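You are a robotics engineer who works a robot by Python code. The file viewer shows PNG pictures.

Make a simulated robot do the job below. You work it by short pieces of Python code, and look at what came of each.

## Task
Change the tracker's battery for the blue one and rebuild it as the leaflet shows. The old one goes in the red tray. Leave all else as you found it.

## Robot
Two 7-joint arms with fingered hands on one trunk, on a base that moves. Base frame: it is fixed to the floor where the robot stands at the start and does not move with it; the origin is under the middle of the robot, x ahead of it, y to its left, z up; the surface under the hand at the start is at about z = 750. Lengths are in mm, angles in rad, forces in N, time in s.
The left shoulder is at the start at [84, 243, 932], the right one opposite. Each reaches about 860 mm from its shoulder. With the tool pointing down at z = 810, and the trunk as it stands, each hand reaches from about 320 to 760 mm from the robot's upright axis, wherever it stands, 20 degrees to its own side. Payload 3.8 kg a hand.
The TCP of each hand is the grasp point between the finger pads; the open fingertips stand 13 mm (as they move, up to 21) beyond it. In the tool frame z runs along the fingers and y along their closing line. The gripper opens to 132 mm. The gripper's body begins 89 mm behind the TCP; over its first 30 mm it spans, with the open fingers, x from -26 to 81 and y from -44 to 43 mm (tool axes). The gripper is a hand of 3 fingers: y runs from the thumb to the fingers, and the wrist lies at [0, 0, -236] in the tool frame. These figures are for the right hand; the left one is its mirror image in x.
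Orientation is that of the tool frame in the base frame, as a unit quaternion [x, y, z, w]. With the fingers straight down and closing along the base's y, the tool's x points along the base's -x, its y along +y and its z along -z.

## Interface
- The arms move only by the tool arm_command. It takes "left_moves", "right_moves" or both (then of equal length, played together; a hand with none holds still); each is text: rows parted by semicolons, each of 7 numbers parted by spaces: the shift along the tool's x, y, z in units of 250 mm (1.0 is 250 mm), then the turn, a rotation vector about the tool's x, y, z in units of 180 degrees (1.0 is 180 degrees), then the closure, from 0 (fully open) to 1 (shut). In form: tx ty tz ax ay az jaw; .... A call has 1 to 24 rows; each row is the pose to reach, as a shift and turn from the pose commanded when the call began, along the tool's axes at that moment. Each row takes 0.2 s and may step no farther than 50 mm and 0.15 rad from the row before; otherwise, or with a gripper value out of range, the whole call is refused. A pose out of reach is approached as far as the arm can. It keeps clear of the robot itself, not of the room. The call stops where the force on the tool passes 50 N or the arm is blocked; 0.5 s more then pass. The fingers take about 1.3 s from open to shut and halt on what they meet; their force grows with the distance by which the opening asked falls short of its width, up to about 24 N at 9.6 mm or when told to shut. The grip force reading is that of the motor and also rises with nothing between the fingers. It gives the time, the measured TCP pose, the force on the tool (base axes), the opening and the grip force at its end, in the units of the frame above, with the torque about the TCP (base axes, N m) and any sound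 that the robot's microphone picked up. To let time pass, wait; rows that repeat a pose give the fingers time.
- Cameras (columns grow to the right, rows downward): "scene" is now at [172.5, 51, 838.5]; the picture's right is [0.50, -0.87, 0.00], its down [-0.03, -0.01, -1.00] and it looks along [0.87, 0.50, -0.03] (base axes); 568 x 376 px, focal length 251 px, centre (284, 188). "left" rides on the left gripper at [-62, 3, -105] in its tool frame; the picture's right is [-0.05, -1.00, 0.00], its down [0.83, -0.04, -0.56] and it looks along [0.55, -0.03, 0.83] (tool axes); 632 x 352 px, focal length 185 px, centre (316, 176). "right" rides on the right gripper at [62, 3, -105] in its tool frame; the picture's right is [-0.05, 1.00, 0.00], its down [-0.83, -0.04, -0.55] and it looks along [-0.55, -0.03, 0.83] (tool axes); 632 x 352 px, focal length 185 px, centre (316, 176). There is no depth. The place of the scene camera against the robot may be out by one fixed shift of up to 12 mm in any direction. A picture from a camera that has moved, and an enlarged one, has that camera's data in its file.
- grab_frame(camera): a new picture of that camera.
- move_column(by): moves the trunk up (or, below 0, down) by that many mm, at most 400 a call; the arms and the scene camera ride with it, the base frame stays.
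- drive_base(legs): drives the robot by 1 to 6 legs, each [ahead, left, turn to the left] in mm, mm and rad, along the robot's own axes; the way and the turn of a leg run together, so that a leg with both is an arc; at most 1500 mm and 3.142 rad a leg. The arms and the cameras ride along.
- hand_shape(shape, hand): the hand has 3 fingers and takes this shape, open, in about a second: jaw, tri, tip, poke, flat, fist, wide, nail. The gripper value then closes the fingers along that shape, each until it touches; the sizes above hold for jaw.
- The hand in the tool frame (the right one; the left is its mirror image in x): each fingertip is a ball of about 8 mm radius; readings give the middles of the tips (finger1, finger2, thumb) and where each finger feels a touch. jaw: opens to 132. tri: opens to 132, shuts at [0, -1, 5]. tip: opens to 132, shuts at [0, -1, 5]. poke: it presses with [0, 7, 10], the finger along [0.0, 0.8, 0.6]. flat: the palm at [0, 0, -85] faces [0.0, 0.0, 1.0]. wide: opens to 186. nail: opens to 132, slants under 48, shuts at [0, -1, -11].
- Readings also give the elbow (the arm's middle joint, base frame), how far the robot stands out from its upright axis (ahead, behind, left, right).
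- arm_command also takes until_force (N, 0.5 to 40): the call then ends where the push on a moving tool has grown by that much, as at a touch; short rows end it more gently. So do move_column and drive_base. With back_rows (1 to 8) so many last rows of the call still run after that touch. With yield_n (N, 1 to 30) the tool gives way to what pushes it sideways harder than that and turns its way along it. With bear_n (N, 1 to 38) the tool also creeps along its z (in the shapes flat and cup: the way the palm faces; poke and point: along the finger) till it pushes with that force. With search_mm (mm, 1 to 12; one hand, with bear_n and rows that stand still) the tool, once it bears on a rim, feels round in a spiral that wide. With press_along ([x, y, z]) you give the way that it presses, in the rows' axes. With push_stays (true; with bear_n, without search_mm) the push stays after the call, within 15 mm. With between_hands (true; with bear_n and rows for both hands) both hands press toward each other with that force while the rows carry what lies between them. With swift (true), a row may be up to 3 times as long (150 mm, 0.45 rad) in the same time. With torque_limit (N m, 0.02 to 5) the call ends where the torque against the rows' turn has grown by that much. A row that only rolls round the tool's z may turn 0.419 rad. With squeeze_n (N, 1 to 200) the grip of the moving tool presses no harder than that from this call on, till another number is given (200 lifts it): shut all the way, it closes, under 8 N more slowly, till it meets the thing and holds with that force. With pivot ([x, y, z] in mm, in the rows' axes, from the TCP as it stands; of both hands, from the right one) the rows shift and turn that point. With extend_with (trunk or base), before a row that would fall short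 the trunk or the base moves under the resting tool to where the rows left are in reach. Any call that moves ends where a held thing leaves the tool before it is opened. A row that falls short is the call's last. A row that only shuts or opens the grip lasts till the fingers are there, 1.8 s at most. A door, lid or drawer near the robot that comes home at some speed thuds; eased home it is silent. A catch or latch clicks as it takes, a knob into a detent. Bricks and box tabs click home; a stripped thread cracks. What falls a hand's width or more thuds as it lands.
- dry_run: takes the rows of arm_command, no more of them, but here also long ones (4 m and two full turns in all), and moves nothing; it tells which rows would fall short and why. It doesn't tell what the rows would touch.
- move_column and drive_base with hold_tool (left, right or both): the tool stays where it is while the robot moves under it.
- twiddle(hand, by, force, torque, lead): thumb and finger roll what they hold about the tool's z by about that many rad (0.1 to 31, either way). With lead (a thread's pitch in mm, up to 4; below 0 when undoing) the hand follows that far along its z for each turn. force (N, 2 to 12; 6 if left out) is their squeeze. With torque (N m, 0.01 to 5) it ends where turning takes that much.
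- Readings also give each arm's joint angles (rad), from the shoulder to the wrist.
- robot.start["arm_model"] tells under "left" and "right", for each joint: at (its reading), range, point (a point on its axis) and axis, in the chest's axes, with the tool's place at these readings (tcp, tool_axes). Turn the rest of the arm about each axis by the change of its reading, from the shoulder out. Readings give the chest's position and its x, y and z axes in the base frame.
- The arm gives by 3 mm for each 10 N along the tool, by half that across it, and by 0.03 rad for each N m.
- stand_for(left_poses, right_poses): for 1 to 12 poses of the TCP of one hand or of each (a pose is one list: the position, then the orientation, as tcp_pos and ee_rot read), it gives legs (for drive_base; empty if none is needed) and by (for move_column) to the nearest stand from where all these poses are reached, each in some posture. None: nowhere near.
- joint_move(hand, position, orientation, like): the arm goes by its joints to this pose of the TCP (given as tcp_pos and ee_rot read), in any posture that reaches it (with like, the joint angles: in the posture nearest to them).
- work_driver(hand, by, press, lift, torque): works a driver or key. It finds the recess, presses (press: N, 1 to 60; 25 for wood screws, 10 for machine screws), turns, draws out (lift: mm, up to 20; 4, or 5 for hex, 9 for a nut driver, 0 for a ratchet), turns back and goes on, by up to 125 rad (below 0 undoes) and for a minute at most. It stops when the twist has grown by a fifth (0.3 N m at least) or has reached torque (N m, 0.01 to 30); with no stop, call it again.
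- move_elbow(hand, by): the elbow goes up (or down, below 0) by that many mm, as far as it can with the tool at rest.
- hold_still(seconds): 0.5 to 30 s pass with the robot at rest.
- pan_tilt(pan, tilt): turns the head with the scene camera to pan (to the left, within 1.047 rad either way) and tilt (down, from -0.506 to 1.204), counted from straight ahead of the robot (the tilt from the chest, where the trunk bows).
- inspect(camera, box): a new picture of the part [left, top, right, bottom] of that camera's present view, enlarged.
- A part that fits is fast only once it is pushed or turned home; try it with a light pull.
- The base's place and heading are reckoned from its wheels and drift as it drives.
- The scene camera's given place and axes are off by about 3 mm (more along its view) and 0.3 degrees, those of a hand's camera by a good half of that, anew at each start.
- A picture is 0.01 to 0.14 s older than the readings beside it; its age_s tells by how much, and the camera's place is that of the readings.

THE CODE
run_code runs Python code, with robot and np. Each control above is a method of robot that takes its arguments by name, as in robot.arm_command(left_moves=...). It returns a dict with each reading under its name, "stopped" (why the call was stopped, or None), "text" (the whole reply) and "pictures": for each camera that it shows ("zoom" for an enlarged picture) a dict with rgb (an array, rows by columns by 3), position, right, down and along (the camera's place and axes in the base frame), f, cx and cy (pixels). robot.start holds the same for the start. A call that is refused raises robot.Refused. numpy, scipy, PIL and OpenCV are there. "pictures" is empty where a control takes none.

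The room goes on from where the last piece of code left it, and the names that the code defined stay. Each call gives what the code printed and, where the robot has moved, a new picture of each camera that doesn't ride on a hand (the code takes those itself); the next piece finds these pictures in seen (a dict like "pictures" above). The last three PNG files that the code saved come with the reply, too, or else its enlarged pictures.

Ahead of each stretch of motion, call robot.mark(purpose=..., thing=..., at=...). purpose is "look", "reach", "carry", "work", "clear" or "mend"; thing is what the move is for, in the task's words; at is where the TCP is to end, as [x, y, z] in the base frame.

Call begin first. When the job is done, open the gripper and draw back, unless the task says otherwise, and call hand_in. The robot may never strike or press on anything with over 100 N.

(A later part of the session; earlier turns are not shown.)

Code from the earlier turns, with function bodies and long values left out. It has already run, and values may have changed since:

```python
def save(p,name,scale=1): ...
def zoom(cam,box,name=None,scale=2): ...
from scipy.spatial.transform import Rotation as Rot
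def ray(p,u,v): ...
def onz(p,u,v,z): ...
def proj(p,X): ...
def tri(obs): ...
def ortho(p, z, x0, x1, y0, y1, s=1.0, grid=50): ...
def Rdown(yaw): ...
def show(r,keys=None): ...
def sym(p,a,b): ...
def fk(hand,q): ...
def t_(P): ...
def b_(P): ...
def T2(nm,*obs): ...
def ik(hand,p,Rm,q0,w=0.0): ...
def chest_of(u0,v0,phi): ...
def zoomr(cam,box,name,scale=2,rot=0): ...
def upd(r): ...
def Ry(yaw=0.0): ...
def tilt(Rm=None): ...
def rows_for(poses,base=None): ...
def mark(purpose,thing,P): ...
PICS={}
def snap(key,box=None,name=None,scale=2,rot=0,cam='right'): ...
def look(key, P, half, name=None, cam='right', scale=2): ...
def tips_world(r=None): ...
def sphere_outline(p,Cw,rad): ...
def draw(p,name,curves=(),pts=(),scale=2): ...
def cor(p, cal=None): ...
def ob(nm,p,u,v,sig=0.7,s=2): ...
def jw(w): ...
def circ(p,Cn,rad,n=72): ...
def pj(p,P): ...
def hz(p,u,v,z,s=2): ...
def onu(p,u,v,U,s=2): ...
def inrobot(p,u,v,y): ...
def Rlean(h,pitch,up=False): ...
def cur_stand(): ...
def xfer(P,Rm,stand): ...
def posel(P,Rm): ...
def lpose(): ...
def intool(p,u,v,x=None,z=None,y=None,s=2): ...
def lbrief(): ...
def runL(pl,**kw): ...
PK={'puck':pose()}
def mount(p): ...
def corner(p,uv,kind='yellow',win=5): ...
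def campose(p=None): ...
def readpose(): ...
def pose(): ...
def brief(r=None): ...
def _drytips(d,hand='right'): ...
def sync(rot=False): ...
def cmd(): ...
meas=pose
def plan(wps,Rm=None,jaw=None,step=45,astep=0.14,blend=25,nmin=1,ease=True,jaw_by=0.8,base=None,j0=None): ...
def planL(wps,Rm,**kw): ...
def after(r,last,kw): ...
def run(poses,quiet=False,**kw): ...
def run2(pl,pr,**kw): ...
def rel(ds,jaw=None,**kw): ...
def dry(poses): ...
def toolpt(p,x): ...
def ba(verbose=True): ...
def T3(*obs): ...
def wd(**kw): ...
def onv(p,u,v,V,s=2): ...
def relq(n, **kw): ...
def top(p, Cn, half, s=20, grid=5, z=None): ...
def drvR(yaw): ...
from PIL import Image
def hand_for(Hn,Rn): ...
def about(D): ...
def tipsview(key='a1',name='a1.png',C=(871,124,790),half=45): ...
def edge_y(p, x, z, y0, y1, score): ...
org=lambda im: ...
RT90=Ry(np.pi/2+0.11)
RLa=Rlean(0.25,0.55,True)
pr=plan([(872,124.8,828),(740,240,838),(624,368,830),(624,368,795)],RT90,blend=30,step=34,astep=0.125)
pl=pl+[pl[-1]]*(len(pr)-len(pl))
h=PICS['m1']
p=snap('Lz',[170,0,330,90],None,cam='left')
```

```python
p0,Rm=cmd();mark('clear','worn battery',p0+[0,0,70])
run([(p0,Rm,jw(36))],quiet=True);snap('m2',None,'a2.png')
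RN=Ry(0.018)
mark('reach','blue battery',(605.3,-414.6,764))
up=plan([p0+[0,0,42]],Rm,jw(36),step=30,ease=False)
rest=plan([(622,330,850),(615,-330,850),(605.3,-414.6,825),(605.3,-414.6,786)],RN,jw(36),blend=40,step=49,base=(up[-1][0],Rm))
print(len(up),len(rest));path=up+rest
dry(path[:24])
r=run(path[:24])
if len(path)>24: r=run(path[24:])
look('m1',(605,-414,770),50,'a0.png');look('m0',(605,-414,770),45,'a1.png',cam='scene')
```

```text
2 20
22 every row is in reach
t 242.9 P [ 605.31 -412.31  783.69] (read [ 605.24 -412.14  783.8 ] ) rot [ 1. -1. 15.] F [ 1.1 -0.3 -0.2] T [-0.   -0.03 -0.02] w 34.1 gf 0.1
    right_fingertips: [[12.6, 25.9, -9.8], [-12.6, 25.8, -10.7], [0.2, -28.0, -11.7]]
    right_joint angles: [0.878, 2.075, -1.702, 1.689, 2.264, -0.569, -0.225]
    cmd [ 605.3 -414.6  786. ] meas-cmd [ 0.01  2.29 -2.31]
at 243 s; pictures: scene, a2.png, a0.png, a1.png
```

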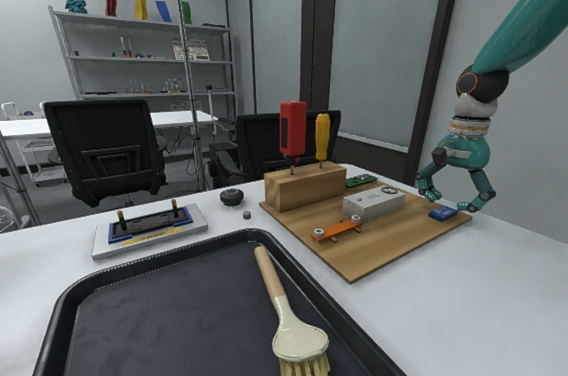

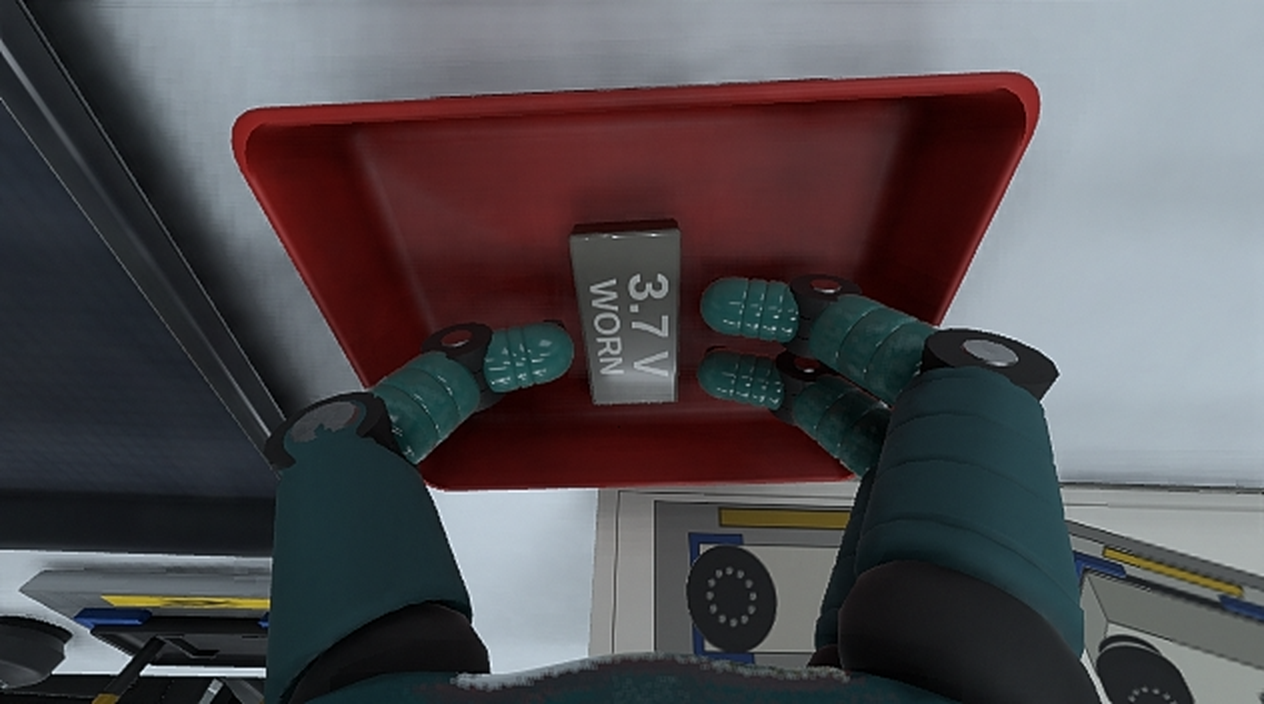

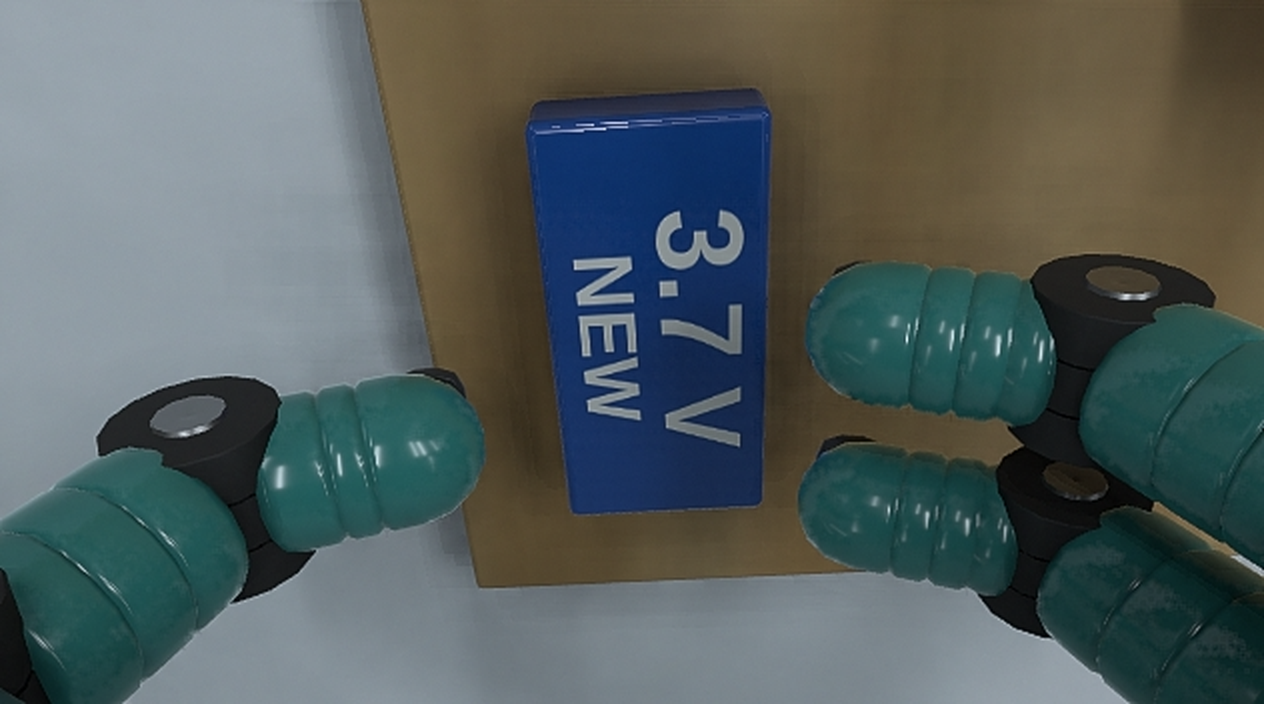

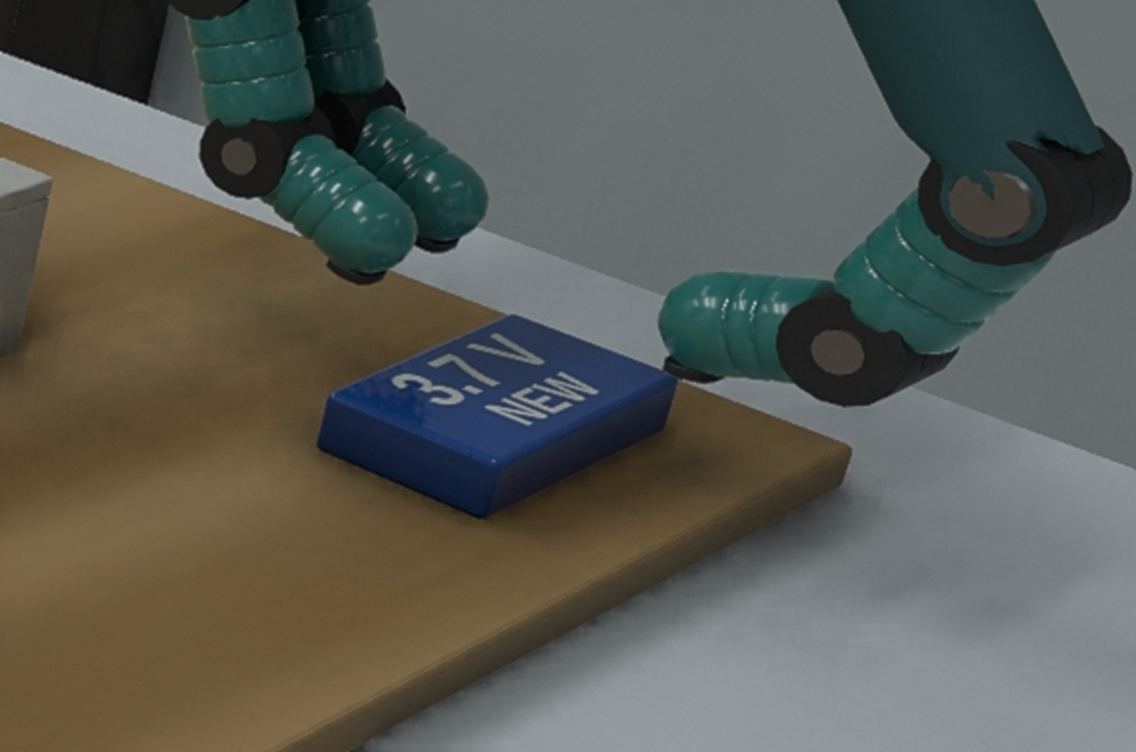

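```python
h,s=PICS['m1'],PICS['m0']
cs=[(527,124),(771,110),(762,505),(570,514)]
for z in [13,14,15,16]:
    T=np.array([intool(h,*q,z=z) for q in cs]);print(z,T.mean(0).round(2),'w',(T[1,1]-T[0,1]).round(2),(T[2,1]-T[3,1]).round(2),'l',(T[0,0]-T[3,0]).round(2),(T[1,0]-T[2,0]).round(2),'yaw',((T[0,1]+T[1,1]-T[2,1]-T[3,1])/120).round(4))
o=PICS['ob0'];co=[(497,139),(751,127),(744,516),(549,521)]
for z in [-6,-5,-4]:
    T=np.array([intool(o,*q,z=z) for q in co]);print('old',z,T.mean(0).round(2),'w',(T[1,1]-T[0,1]).round(2),(T[2,1]-T[3,1]).round(2),'l',(T[0,0]-T[3,0]).round(2),(T[1,0]-T[2,0]).round(2),'yaw',((T[0,1]+T[1,1]-T[2,1]-T[3,1])/120).round(4))
print(T3((h,527,124),(s,497,462)),T3((h,771,110),(s,332,392)),T3((h,570,514),(s,677,379)))
```

```text
13 [-0.96  2.54 13.  ] w 29.52 30.09 l 59.96 59.9 yaw -0.0065
14 [-1.47  2.55 14.  ] w 29.77 30.35 l 60.47 60.41 yaw -0.0065
15 [-1.99  2.56 15.  ] w 30.03 30.61 l 60.99 60.93 yaw -0.0066
16 [-2.51  2.56 16.  ] w 30.28 30.87 l 61.5 61.44 yaw -0.0067
old -6 [-0.16 -1.23 -6.  ] w 29.32 30.32 l 59.54 59.93 yaw -0.0019
old -5 [-0.76 -1.26 -5.  ] w 29.63 30.63 l 60.15 60.55 yaw -0.0019
old -4 [-1.37 -1.29 -4.  ] w 29.93 30.95 l 60.77 61.17 yaw -0.0019
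(array([ 591.68, -383.16,  774.56]), [1.35, 1.35]) (array([ 620.13, -382.28,  775.14]), [1.35, 1.35]) (array([ 592.85, -441.86,  773.93]), [1.13, 1.13])
at 243 s; pictures: none, as the robot has not moved
```

```python
RN=Ry(0.02)
r=run(plan([(608.9,-413.2,778),(608.9,-413.2,764.6)],RN,step=9,blend=3),until_force=3)
look('m1',(607,-414,770),50,'a0.png');look('m0',(605,-414,770),45,'a1.png',cam='scene')
```

```text
t 244.2 P [ 609.02 -411.59  763.97] (read [ 608.71 -410.89  763.9 ] ) rot [ 0. -0. 16.] F [-0.3 -0.3 -0.5] T [-0.01  0.    0.  ] w 34.1 gf 0.1
    right_fingertips: [[12.6, 25.9, -9.8], [-12.6, 25.8, -10.7], [0.2, -28.0, -11.7]]
    right_joint angles: [0.866, 2.019, -1.712, 1.655, 2.269, -0.539, -0.223]
    cmd [ 608.9 -413.2  764.6] meas-cmd [ 0.12  1.61 -0.63]
at 244 s; pictures: scene, a0.png, a1.png
```

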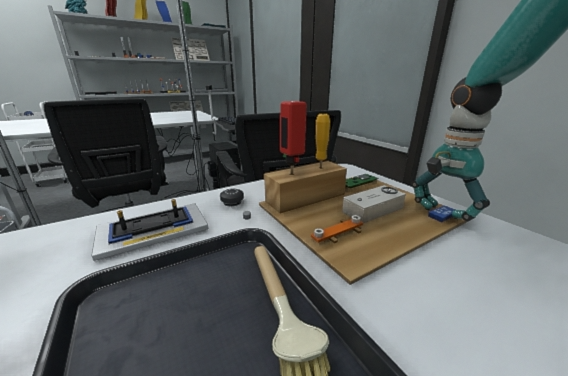

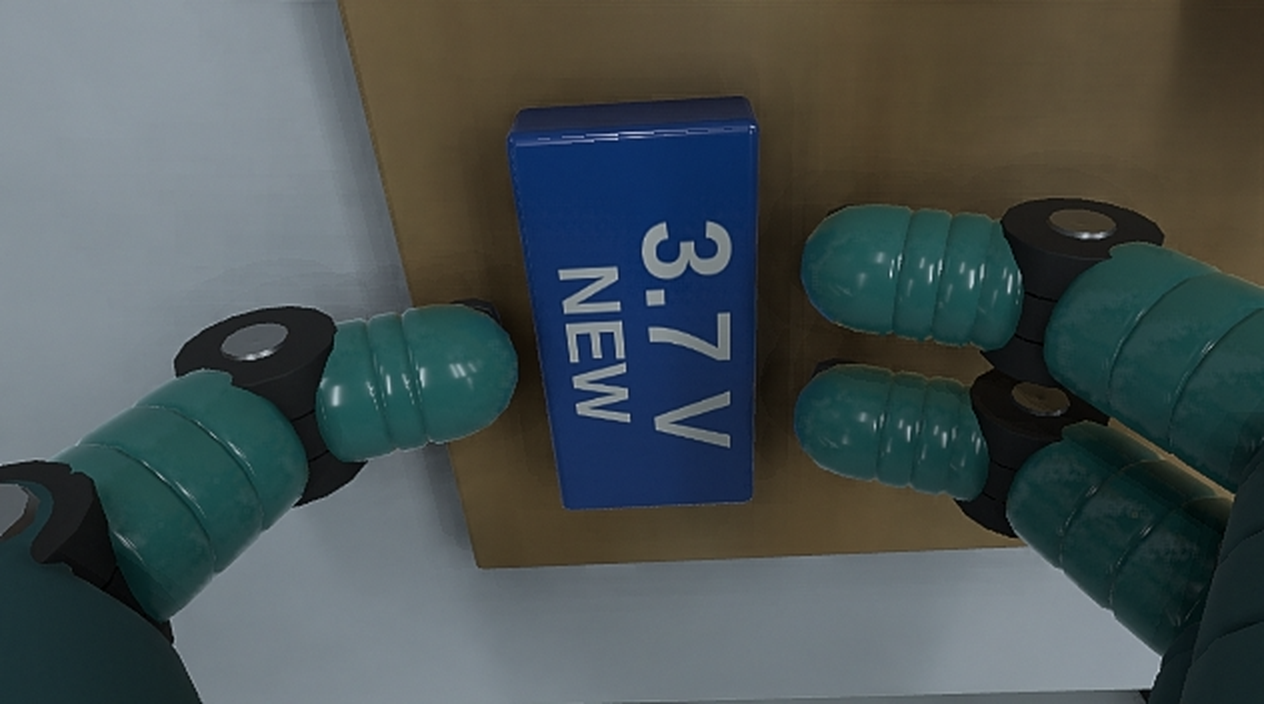

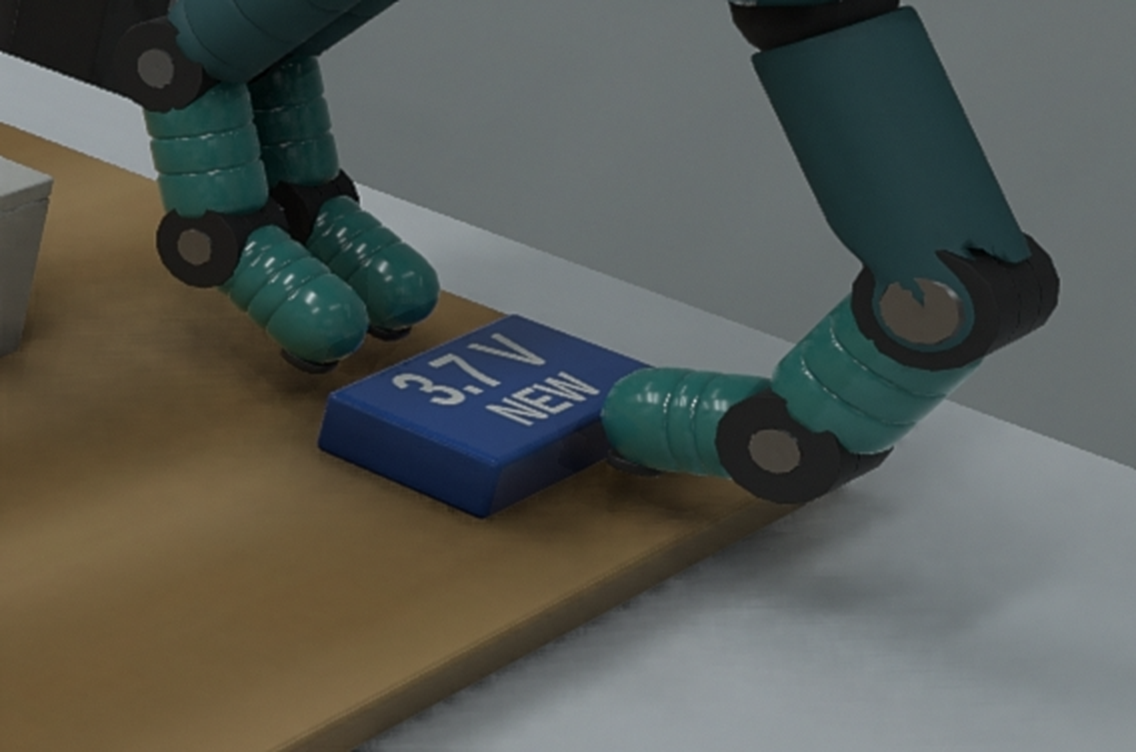

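```python
h=PICS['m1'];cs=[(507,139),(759,125),(753,501),(563,510)]
for z in [-8,-7,-6,-5]:
    T=np.array([intool(h,*q,z=z) for q in cs]);print(z,T.mean(0).round(2),'w',(T[1,1]-T[0,1]).round(2),(T[2,1]-T[3,1]).round(2),'l',(T[0,0]-T[3,0]).round(2),(T[1,0]-T[2,0]).round(2),'yaw',((T[0,1]+T[1,1]-T[2,1]-T[3,1])/120).round(4))
r=rel([(0,0,0)],jaw=1.0,squeeze_n=6)
mark('carry','blue battery',(872,125,774))
r=rel([(0,0,3),(0,0,9),(0,0,16)])
look('nb1',meas()[0]+[0,0,5],50,'a0.png');look('m0',(605,-414,775),45,'a1.png',cam='scene')
```

```text
-8 [-2.35 -0.79 -8.  ] w 29.43 29.77 l 59.25 59.01 yaw -0.0104
-7 [-2.98 -0.82 -7.  ] w 29.73 30.08 l 59.87 59.62 yaw -0.0106
-6 [-3.61 -0.85 -6.  ] w 30.04 30.39 l 60.48 60.24 yaw -0.0107
-5 [-4.25 -0.88 -5.  ] w 30.35 30.7 l 61.1 60.86 yaw -0.0108
t 245.5 P [ 608.54 -412.45  765.47] (read [ 608.77 -412.41  766.1 ] ) rot [-1. -2. 15.] F [ 0.1 -0.4  1.7] T [-0.01  0.   -0.02] w 24.1 gf 6.3
    right_mean force: [0.18, 0.21, 0.62]
    right_fingertips: [[11.9, 19.9, -11.7], [-12.0, 19.0, -11.0], [-0.2, -21.8, -12.1]]
    right_touch: [[12.2, 13.5, -5.2], [-10.4, 13.1, -5.0], [-2.1, -16.1, -4.1]]
    right_joint angles: [0.866, 2.021, -1.712, 1.656, 2.267, -0.539, -0.223]
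    cmd [ 608.9 -413.2  764.6] meas-cmd [-0.36  0.75  0.87]
t 246.5 P [ 607.08 -411.57  781.14] (read [ 607.08 -412.09  781.5 ] ) rot [ 1. -0. 15.] F [-0.9  0.5 -0.9] T [0.   0.01 0.05] w 22.8 gf 6.0
    right_fingertips: [[11.9, 19.9, -11.7], [-12.0, 19.0, -11.0], [-0.2, -21.8, -12.1]]
    right_touch: [[12.5, 14.2, -4.1], [-11.0, 12.9, -3.9], [-1.0, -16.7, -3.8]]
    right_joint angles: [0.869, 2.066, -1.691, 1.686, 2.257, -0.567, -0.215]
    cmd [ 608.9 -413.2  780.6] meas-cmd [-1.82  1.63  0.54]
at 247 s; pictures: scene, a0.png, a1.png
```

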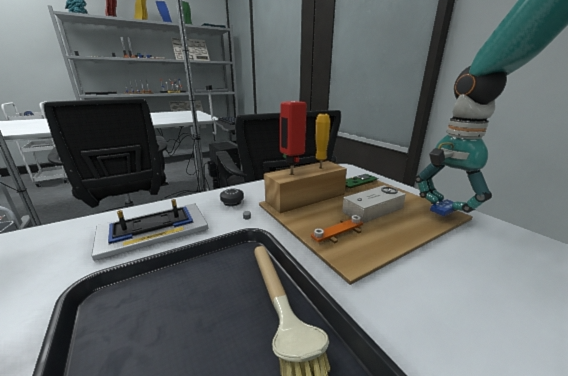

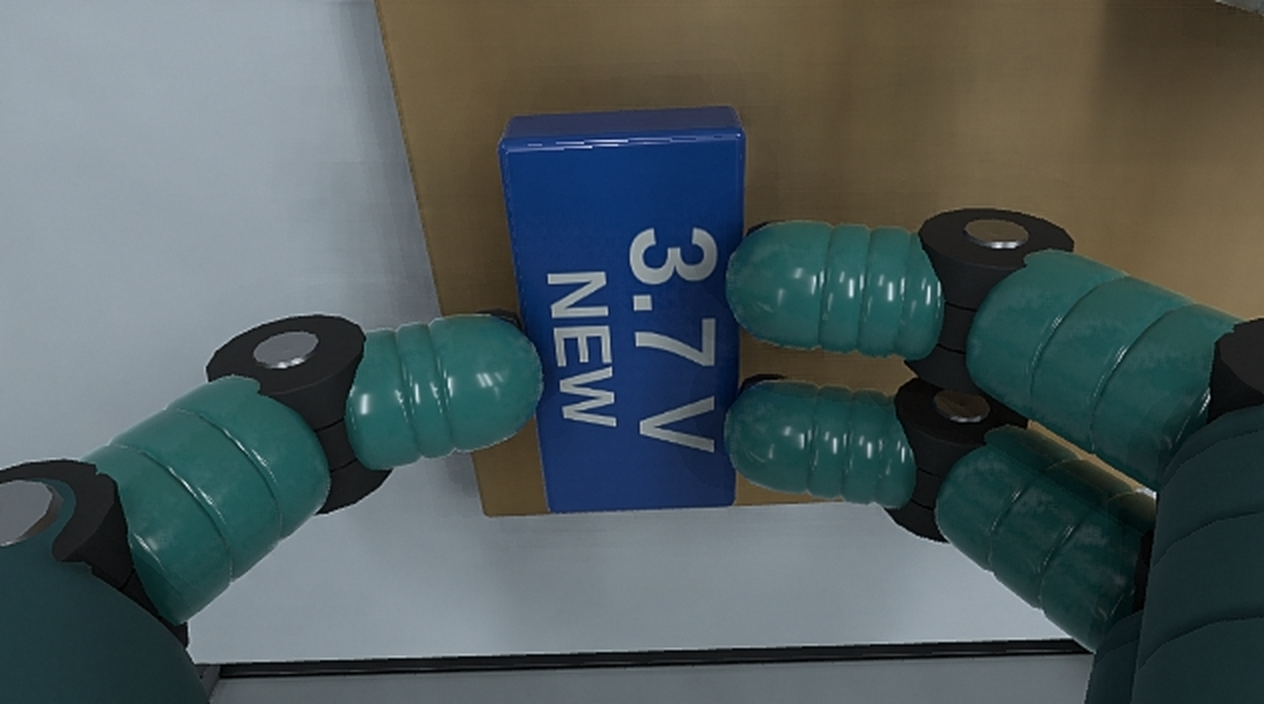

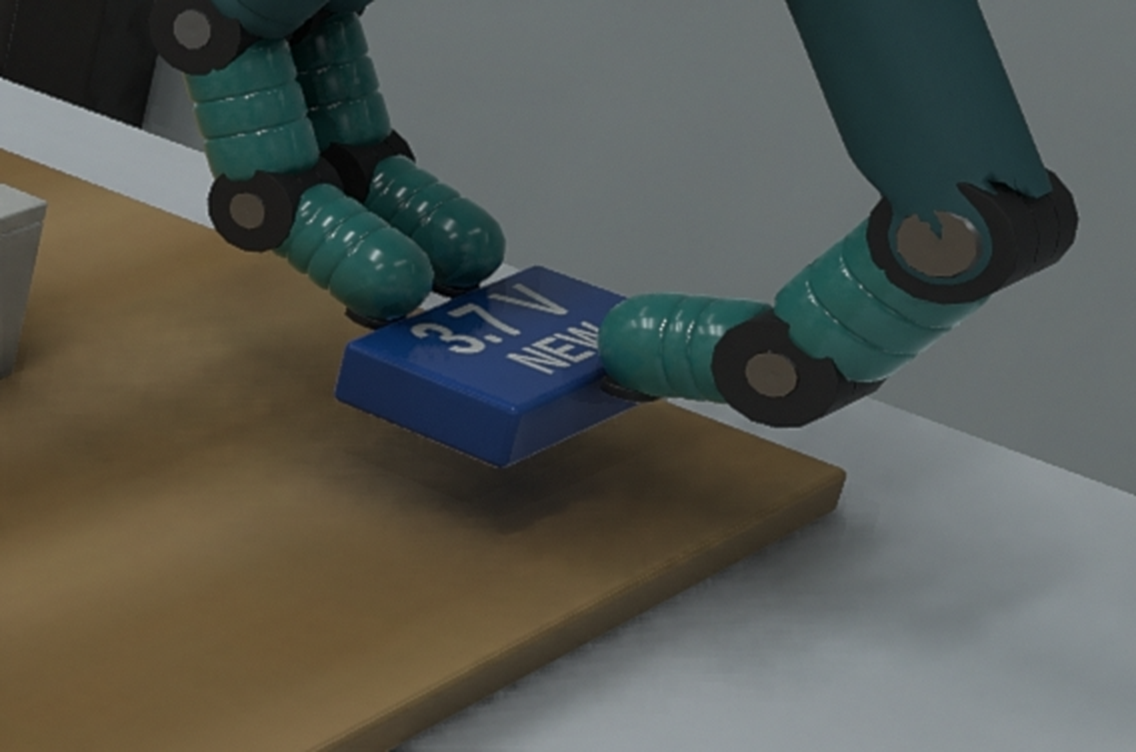

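```python
r=run(plan([(612,-400,832),(700,-60,836),(872.6,127.3,832),(872.6,127.3,786)],Ry(0.012),blend=28,step=42))
look('m1',(871,124,778),50,'a0.png');look('m0',(871,124,780),45,'a1.png',cam='scene')
```

```text
t 250.7 P [873.69 128.13 786.74] (read [873.46 127.29 787.1 ] ) rot [-0. -0. 15.] F [ 0.2 -0.4 -0.3] T [-0.01 -0.01  0.02] w 22.0 gf 6.2
    right_fingertips: [[11.6, 17.8, -10.9], [-12.3, 18.9, -9.9], [-0.2, -21.8, -12.1]]
    right_touch: [[12.3, 13.4, -4.6], [-16.4, 14.2, -3.1], [1.3, -15.4, -3.3]]
    right_joint angles: [1.482, 0.709, -1.155, 0.82, 1.412, -1.403, 0.764]
    cmd [872.6 127.3 786. ] meas-cmd [1.09 0.83 0.74]
at 251 s; pictures: scene, a0.png, a1.png
```

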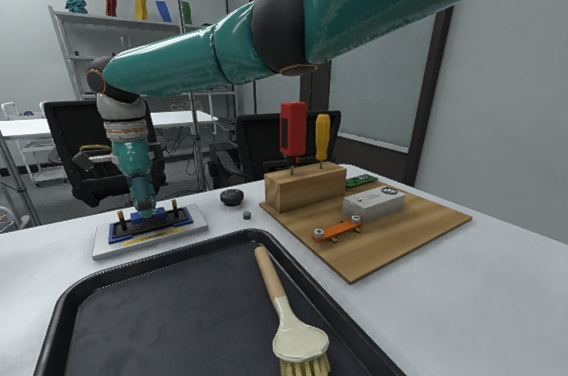

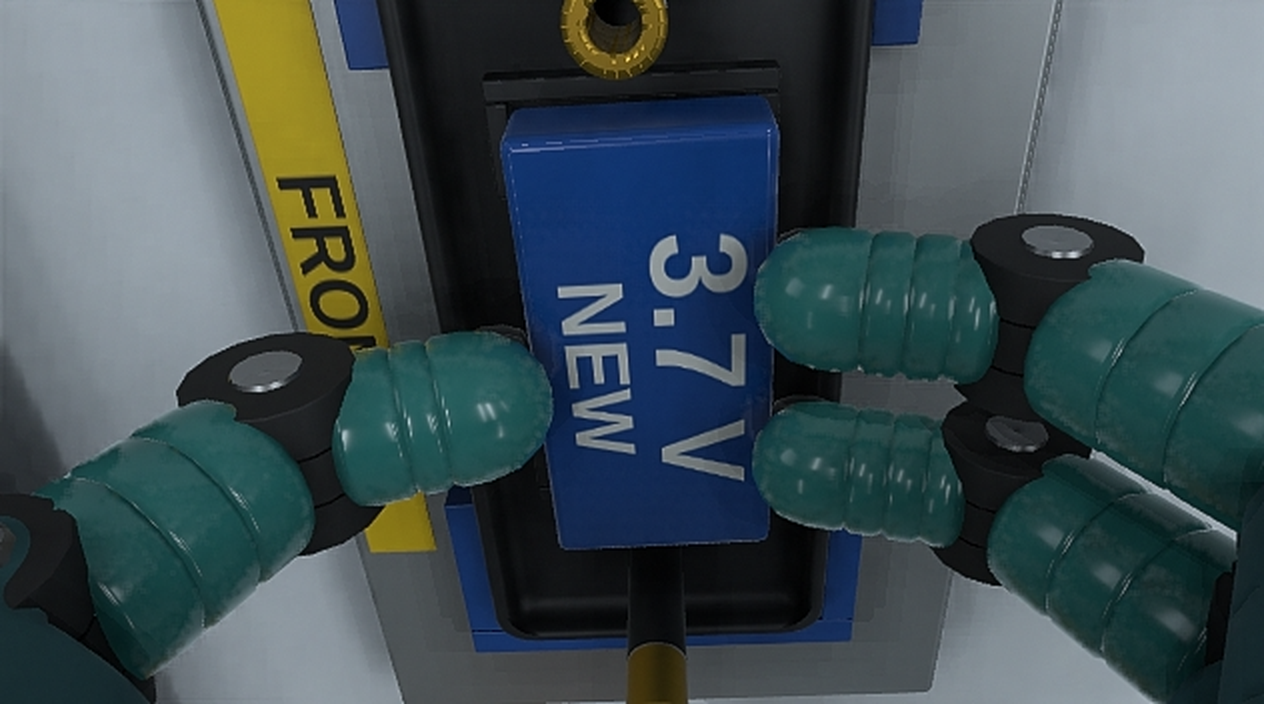

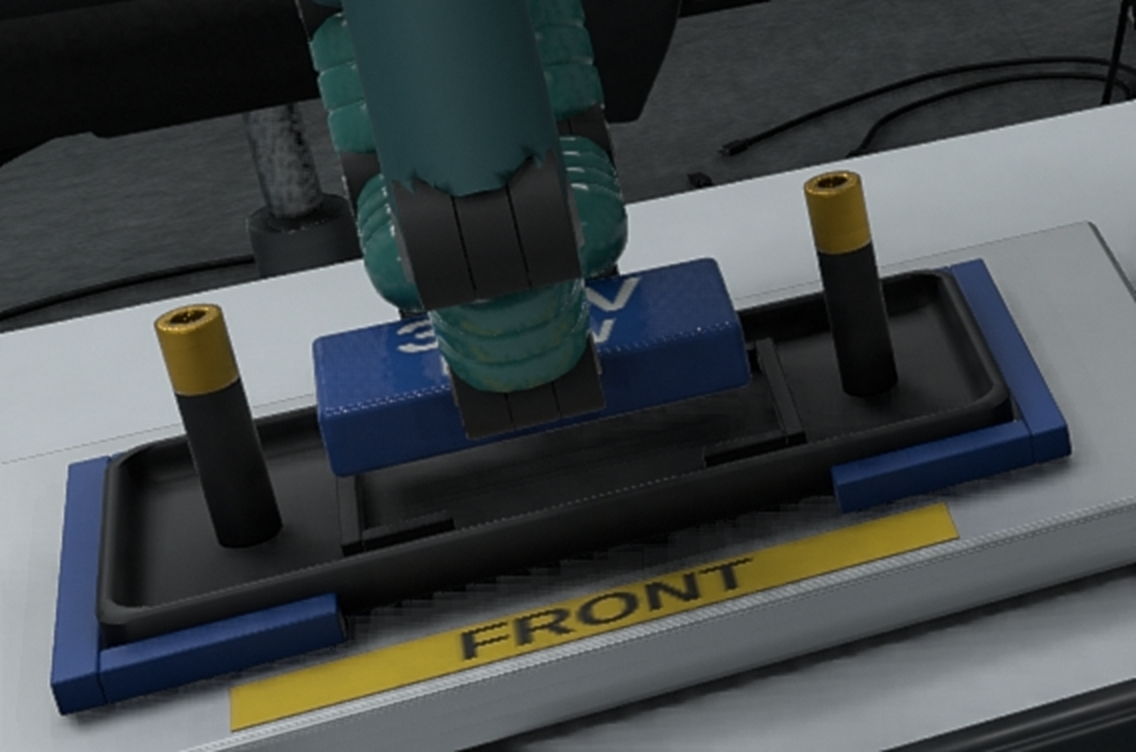

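```python
h,s=PICS['m1'],PICS['m0']
Qb={k:T3((s,*a),(h,*b)) for k,a,b in [('FL',(318,410),(502,147)),('BL',(313,338),(779,130)),('BR',(713,258),(768,541)),('FR',(742,321),(558,550)),('FLb',(334,478),(513,110)),('bayFL',(342,546),(484,82)),('postL',(189,317),(614,10))]}
for k,v in Qb.items(): print(k,v[0].round(2),v[1])
zt=np.mean([Qb[k][0][2] for k in['FL','BL','BR','FR']]);zw=Qb['bayFL'][0][2]
Bt=np.array([hz(h,*q,zt) for q in [(502,147),(779,130),(768,541),(558,550)]]);print(Bt.round(2),Bt.mean(0),'yaw',(Bt[2,0]+Bt[3,0]-Bt[0,0]-Bt[1,0])/120)
print('bottom left edge',hz(h,513,110,zt-11),hz(h,768,96,zt-11))
W=[hz(h,*q,zw) for q in [(484,82),(779,69)]];print('bay outer',W,np.mean(W,0))
print('right post base',hz(h,629,600,785),hz(h,686,600,785),'brass',hz(h,627,690,800),hz(h,688,690,800))
uF=Bt[0,0]
print('scene: batt bottom',onu(s,334,478,uF),onu(s,752,384,uF+.5),' bay',onu(s,342,546,W[0][0]),onu(s,804,437,W[0][0]+.5))
```

```text
FL [857.75 156.69 792.07] [0.09, 0.09]
BL [887.55 157.21 790.68] [0.03, 0.03]
BR [888.71  97.53 789.84] [0.33, 0.33]
FR [858.5   96.74 790.85] [0.45, 0.45]
FLb [857.57 157.05 780.11] [0.18, 0.18]
bayFL [852.87 157.96 770.65] [0.18, 0.18]
postL [871.19 171.77 805.57] [0.89, 0.89]
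[[857.53 156.38 790.86]
 [887.53 157.24 790.86]
 [888.68  98.04 790.86]
 [858.42  97.34 790.86]] [873.04 127.25 790.86] yaw 0.01701585242741904
bottom left edge [857.5  157.17 779.86] [887.52 157.8  779.86]
bay outer [array([852.84, 158.14, 770.65]), array([889.86, 158.5 , 770.65])] [871.35 158.32 770.65]
right post base [867.85  80.83 785.  ] [876.94  80.52 785.  ] brass [867.65  77.53 800.  ] [876.68  77.22 800.  ]
scene: batt bottom [857.53 156.87 780.19] [858.03  96.84 779.78]  bay [852.84 157.78 770.72] [853.34  90.97 770.42]
at 251 s; pictures: none, as the robot has not moved
```

```python
p0,Rm=cmd();Rn=Rot.from_euler('z',-0.0065)*Rm;d=np.array([-1.25,-2.45,0])
ps=[(p0+d*f+[0,0,z],Rn,1.0) for f,z in [(0.6,-1.5),(1,-4),(1,-6.5),(1,-8.5),(1,-10.3),(1,-12),(1,-13.3),(1,-14.6)]]
r=run(ps,until_force=2.5)
look('m1',(871,124,778),50,'a0.png');look('m0',(871,124,780),45,'a1.png',cam='scene')
```

```text
t 252.7 P [871.6  125.34 774.69] (read [871.24 125.67 774.2 ] ) rot [-1.  1.  8.] F [-0.1  0.   0.7] T [-0.01 -0.03 -0.03] w 22.4 gf 5.8
    right_fingertips: [[11.6, 17.8, -10.9], [-12.2, 19.1, -11.2], [-0.2, -21.8, -12.1]]
    right_touch: [[12.1, 14.4, -4.1], [-14.1, 14.3, -4.1], [1.0, -16.4, -2.7]]
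    right_joint angles: [1.463, 0.703, -1.154, 0.815, 1.401, -1.386, 0.77]
    stopped in row 7 (right hand): the force on the tool changed by as much as was asked; the commanded pose now lies on the row's line, as far along as the tool got
    cmd [870.99 125.05 775.61] meas-cmd [ 0.61  0.3  -0.93]
at 253 s; pictures: scene, a0.png, a1.png
```

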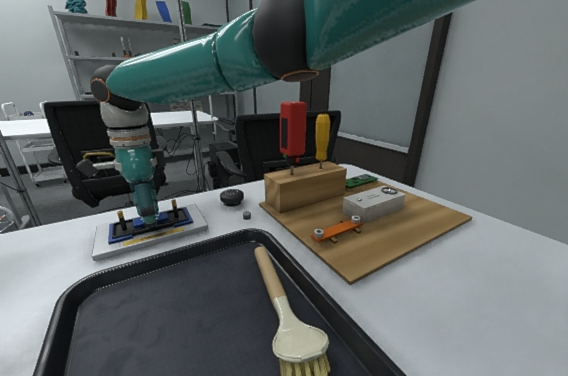

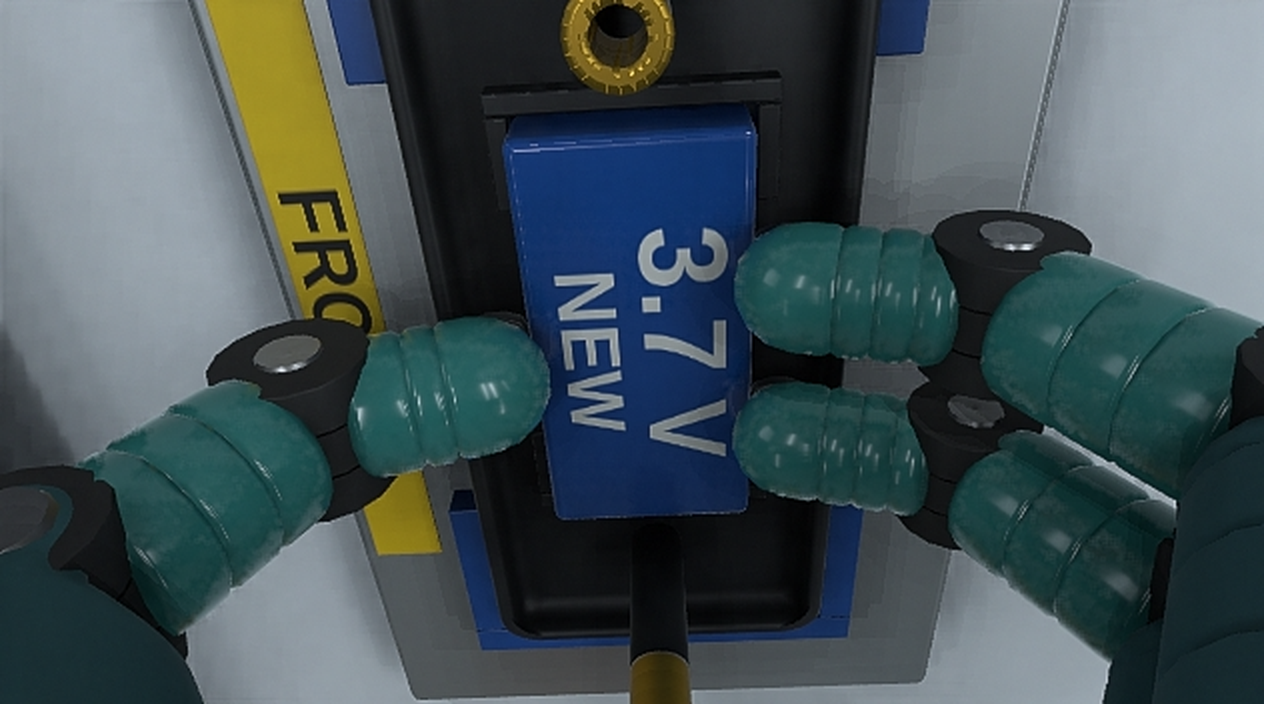

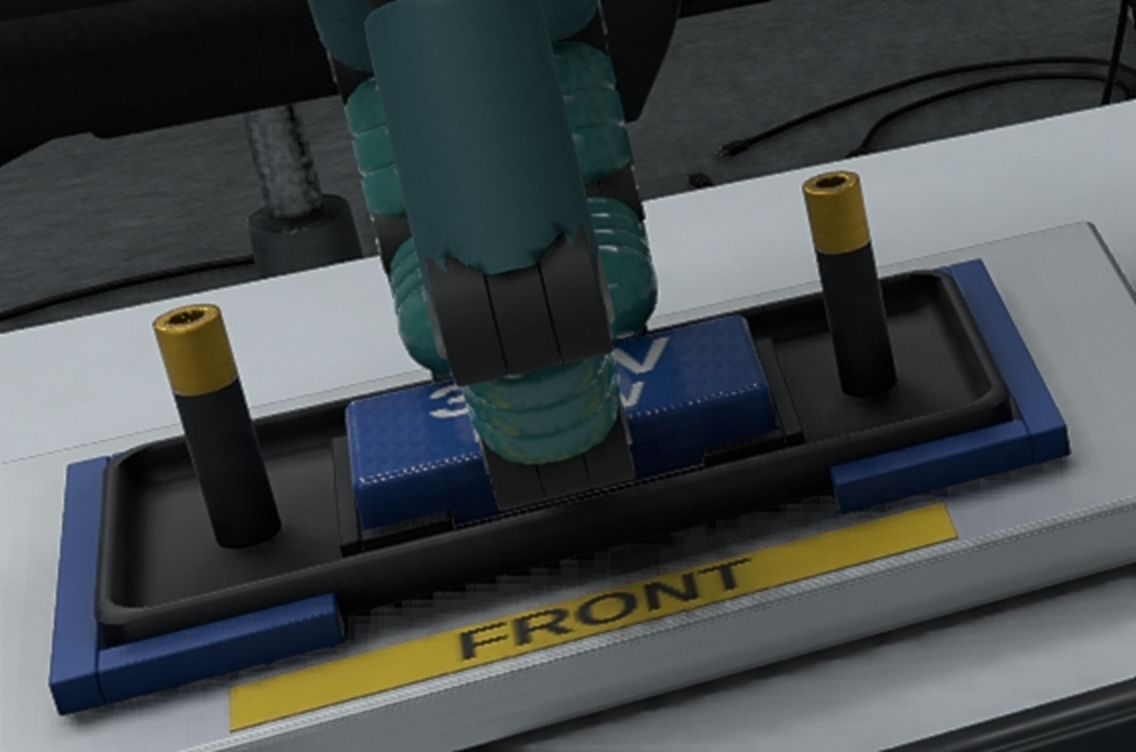

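```python
p0,Rm=cmd();mark('clear','blue battery',p0+[0,0,50])
run([(p0,Rm,jw(34))],quiet=True);look('m1',(871,124,778),50,'a2.png')
pb,Rb=PK['bar']['cmd'];mark('reach','orange bar with the spacers',pb)
r=run(plan([p0+[0,0,52],(720,-40,828),pb+[0,0,45],pb+[0,0,14]],Rb,jw(31),blend=25,step=46))
look('m0',(871,124,780),45,'a1.png',cam='scene');snap('m1',None,'a0.png')
```

```text
t 256.8 P [ 666.96 -174.02  779.07] (read [ 666.66 -173.02  779.3 ] ) rot [ 4. -2. 16.] F [-1.1  0.1  0. ] T [-0.02  0.01  0.05] w 32.5 gf 0.0
    right_fingertips: [[11.8, 23.6, -11.7], [-11.0, 23.8, -10.8], [0.5, -25.5, -12.1]]
    right_joint angles: [0.798, 1.792, -1.089, 2.023, 1.51, -0.929, 0.887]
    cmd [ 667.81 -174.45  779.81] meas-cmd [-0.85  0.43 -0.74]
at 257 s; pictures: scene, a2.png, a1.png, a0.png
```

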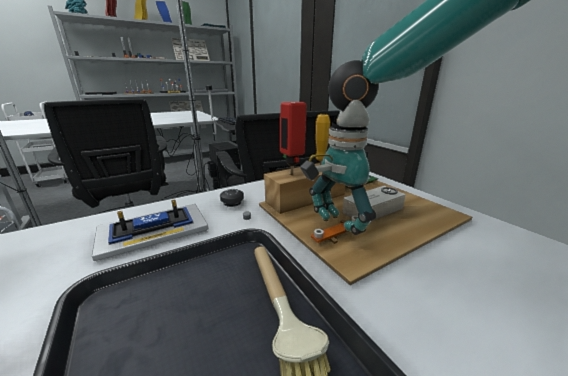

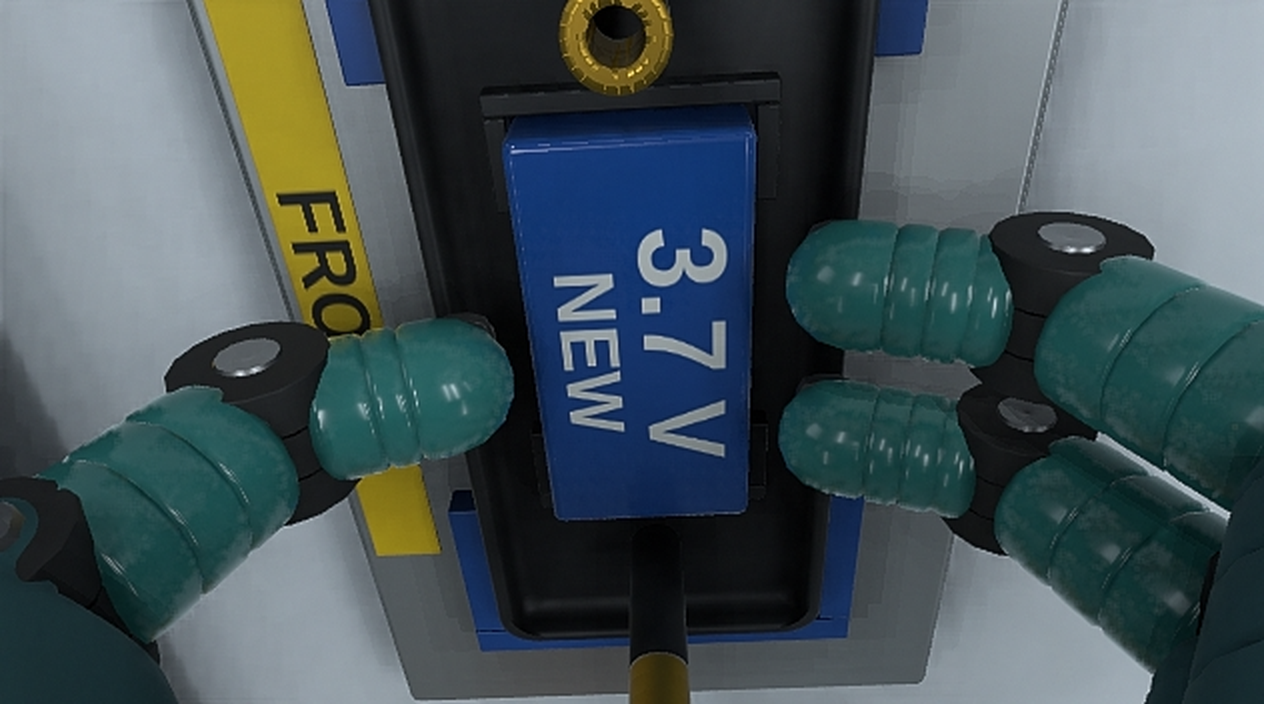

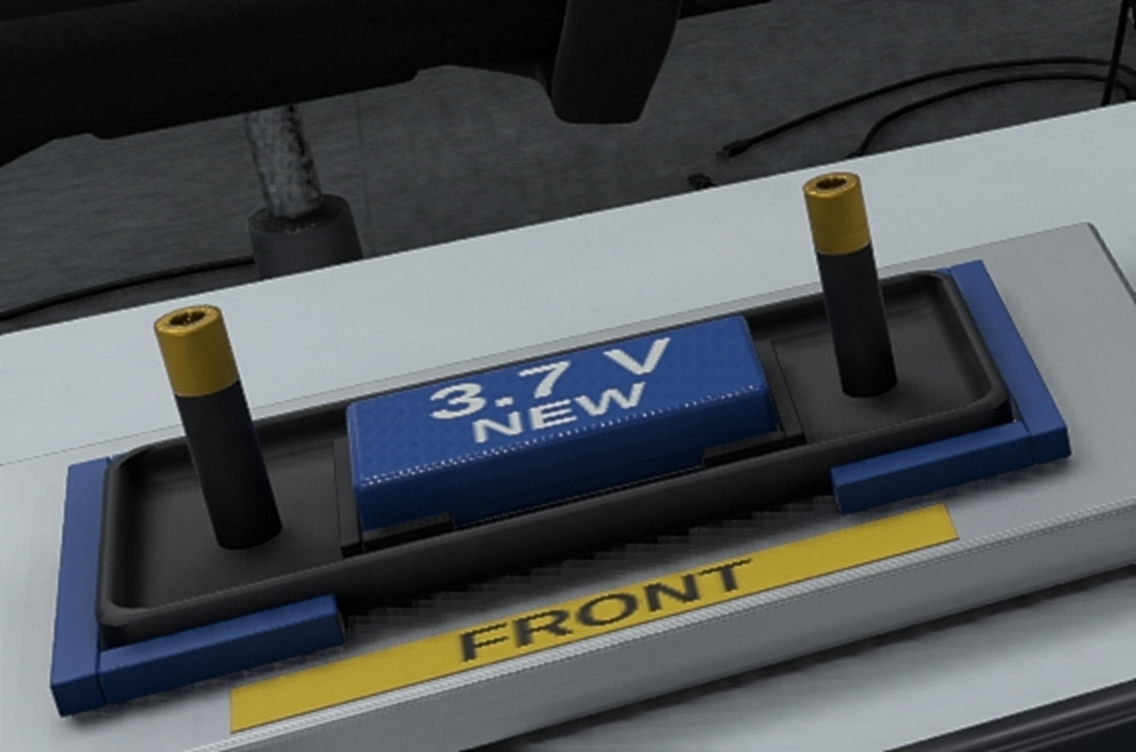

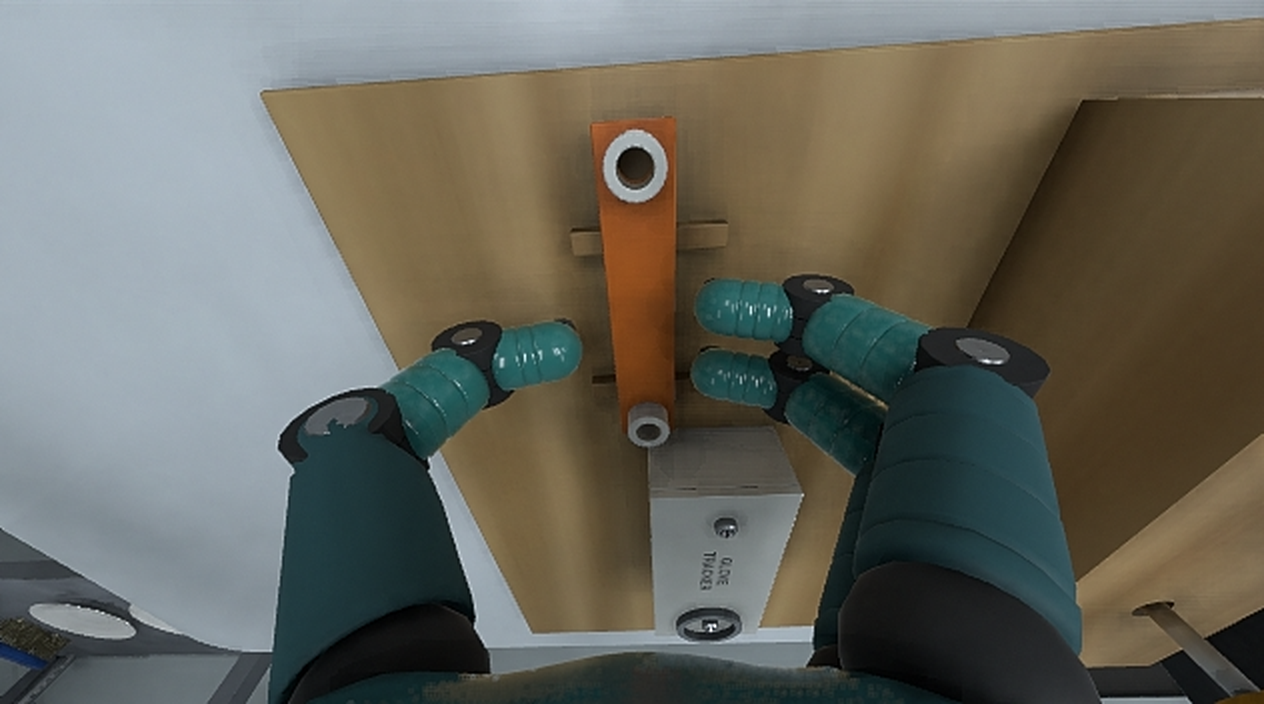

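```python
def barfit(q,z):
    out=[]
    for x in [34,28,-28,-33]:
        a,b=edge_y(q,x,z,-15,-7,org),edge_y(q,x,z,7,15,org);out.append((x,round(a,2),round(b,2),round((a+b)/2,2)))
    return out
sat=lambda im:(im[:,0]-im[:,1])/(im.sum(1)+30)*300
org=sat
q=look('m4',meas()[0]+[0,0,-9],62)
print(barfit(PICS['r2'],-4.7));print(barfit(PICS['r3'],-4.7));print(barfit(q,9.3))
r2,m1=PICS['r2'],PICS['m1']
print(intool(r2,581,125,z=-4.7),intool(r2,677,119,z=-4.7),intool(m1,591,123,z=9.3),intool(m1,675,117,z=9.3))
print(intool(r2,631,174,z=-12.7),intool(r2,646,459,z=-12.7),intool(m1,635,166,z=1.3),intool(m1,649,431,z=1.3))
```

```text
[(34, np.float64(-10.85), np.float64(10.9), np.float64(0.03)), (28, np.float64(-11.5), np.float64(12.0), np.float64(0.25)), (-28, np.float64(-11.5), np.float64(12.35), np.float64(0.43)), (-33, np.float64(-11.2), np.float64(12.45), np.float64(0.63))]
[(34, np.float64(-10.85), np.float64(11.9), np.float64(0.53)), (28, np.float64(-11.55), np.float64(12.05), np.float64(0.25)), (-28, np.float64(-11.55), np.float64(11.9), np.float64(0.18)), (-33, np.float64(-9.75), np.float64(12.5), np.float64(1.38))]
[(34, np.float64(-8.8), np.float64(13.65), np.float64(2.43)), (28, np.float64(-8.75), np.float64(13.85), np.float64(2.55)), (-28, np.float64(-8.55), np.float64(14.7), np.float64(3.08)), (-33, np.float64(-8.55), np.float64(14.75), np.float64(3.1))]
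[ 54.58 -10.57  -4.7 ] [54.65 11.23 -4.7 ] [53.41 -8.6   9.3 ] [53.67 13.1   9.3 ]
[ 45.05   0.34 -12.7 ] [-50.83   0.95 -12.7 ] [43.88  2.31  1.3 ] [-51.43   3.69   1.3 ]
at 257 s; pictures: 965_zoom.png
```

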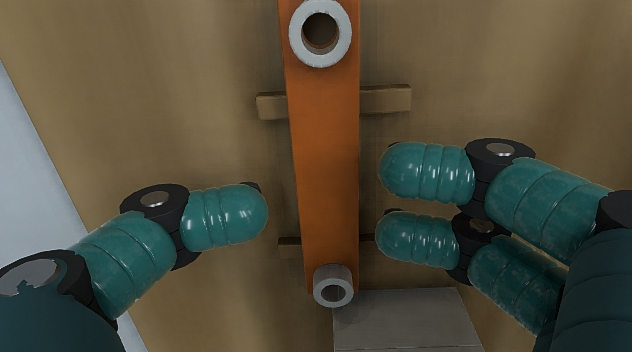

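```python
p0,Rm=cmd();Rn=Rot.from_euler('z',0.006)*Rm
r=run(plan([p0+[2.0,-0.7,-5],p0+[2.0,-0.7,-14.5]],Rn,step=8,blend=3),until_force=3)
m1=snap('m1',None,'a0.png');look('m0',(668,-174,770),50,'a1.png',cam='scene')
print(barfit(look('m4',meas()[0]+[0,0,5],62),-5.2))
```

```text
t 257.8 P [ 669.88 -176.4   764.83] (read [ 669.57 -176.9   765.5 ] ) rot [ 4. -1. 25.] F [-0.7  0.6  0.6] T [-0.03  0.    0.01] w 32.5 gf 0.0
    right_fingertips: [[11.8, 23.6, -11.7], [-11.0, 23.8, -10.8], [0.5, -25.5, -12.1]]
    right_joint angles: [0.784, 1.758, -1.098, 1.991, 1.487, -0.916, 0.878]
    cmd [ 669.81 -175.15  765.31] meas-cmd [ 0.07 -1.24 -0.48]
[(34, np.float64(-11.1), np.float64(11.15), np.float64(0.03)), (28, np.float64(-11.1), np.float64(11.4), np.float64(0.15)), (-28, np.float64(-11.5), np.float64(11.6), np.float64(0.05)), (-33, np.float64(-11.25), np.float64(11.55), np.float64(0.15))]
at 258 s; pictures: scene, a0.png, a1.png
```

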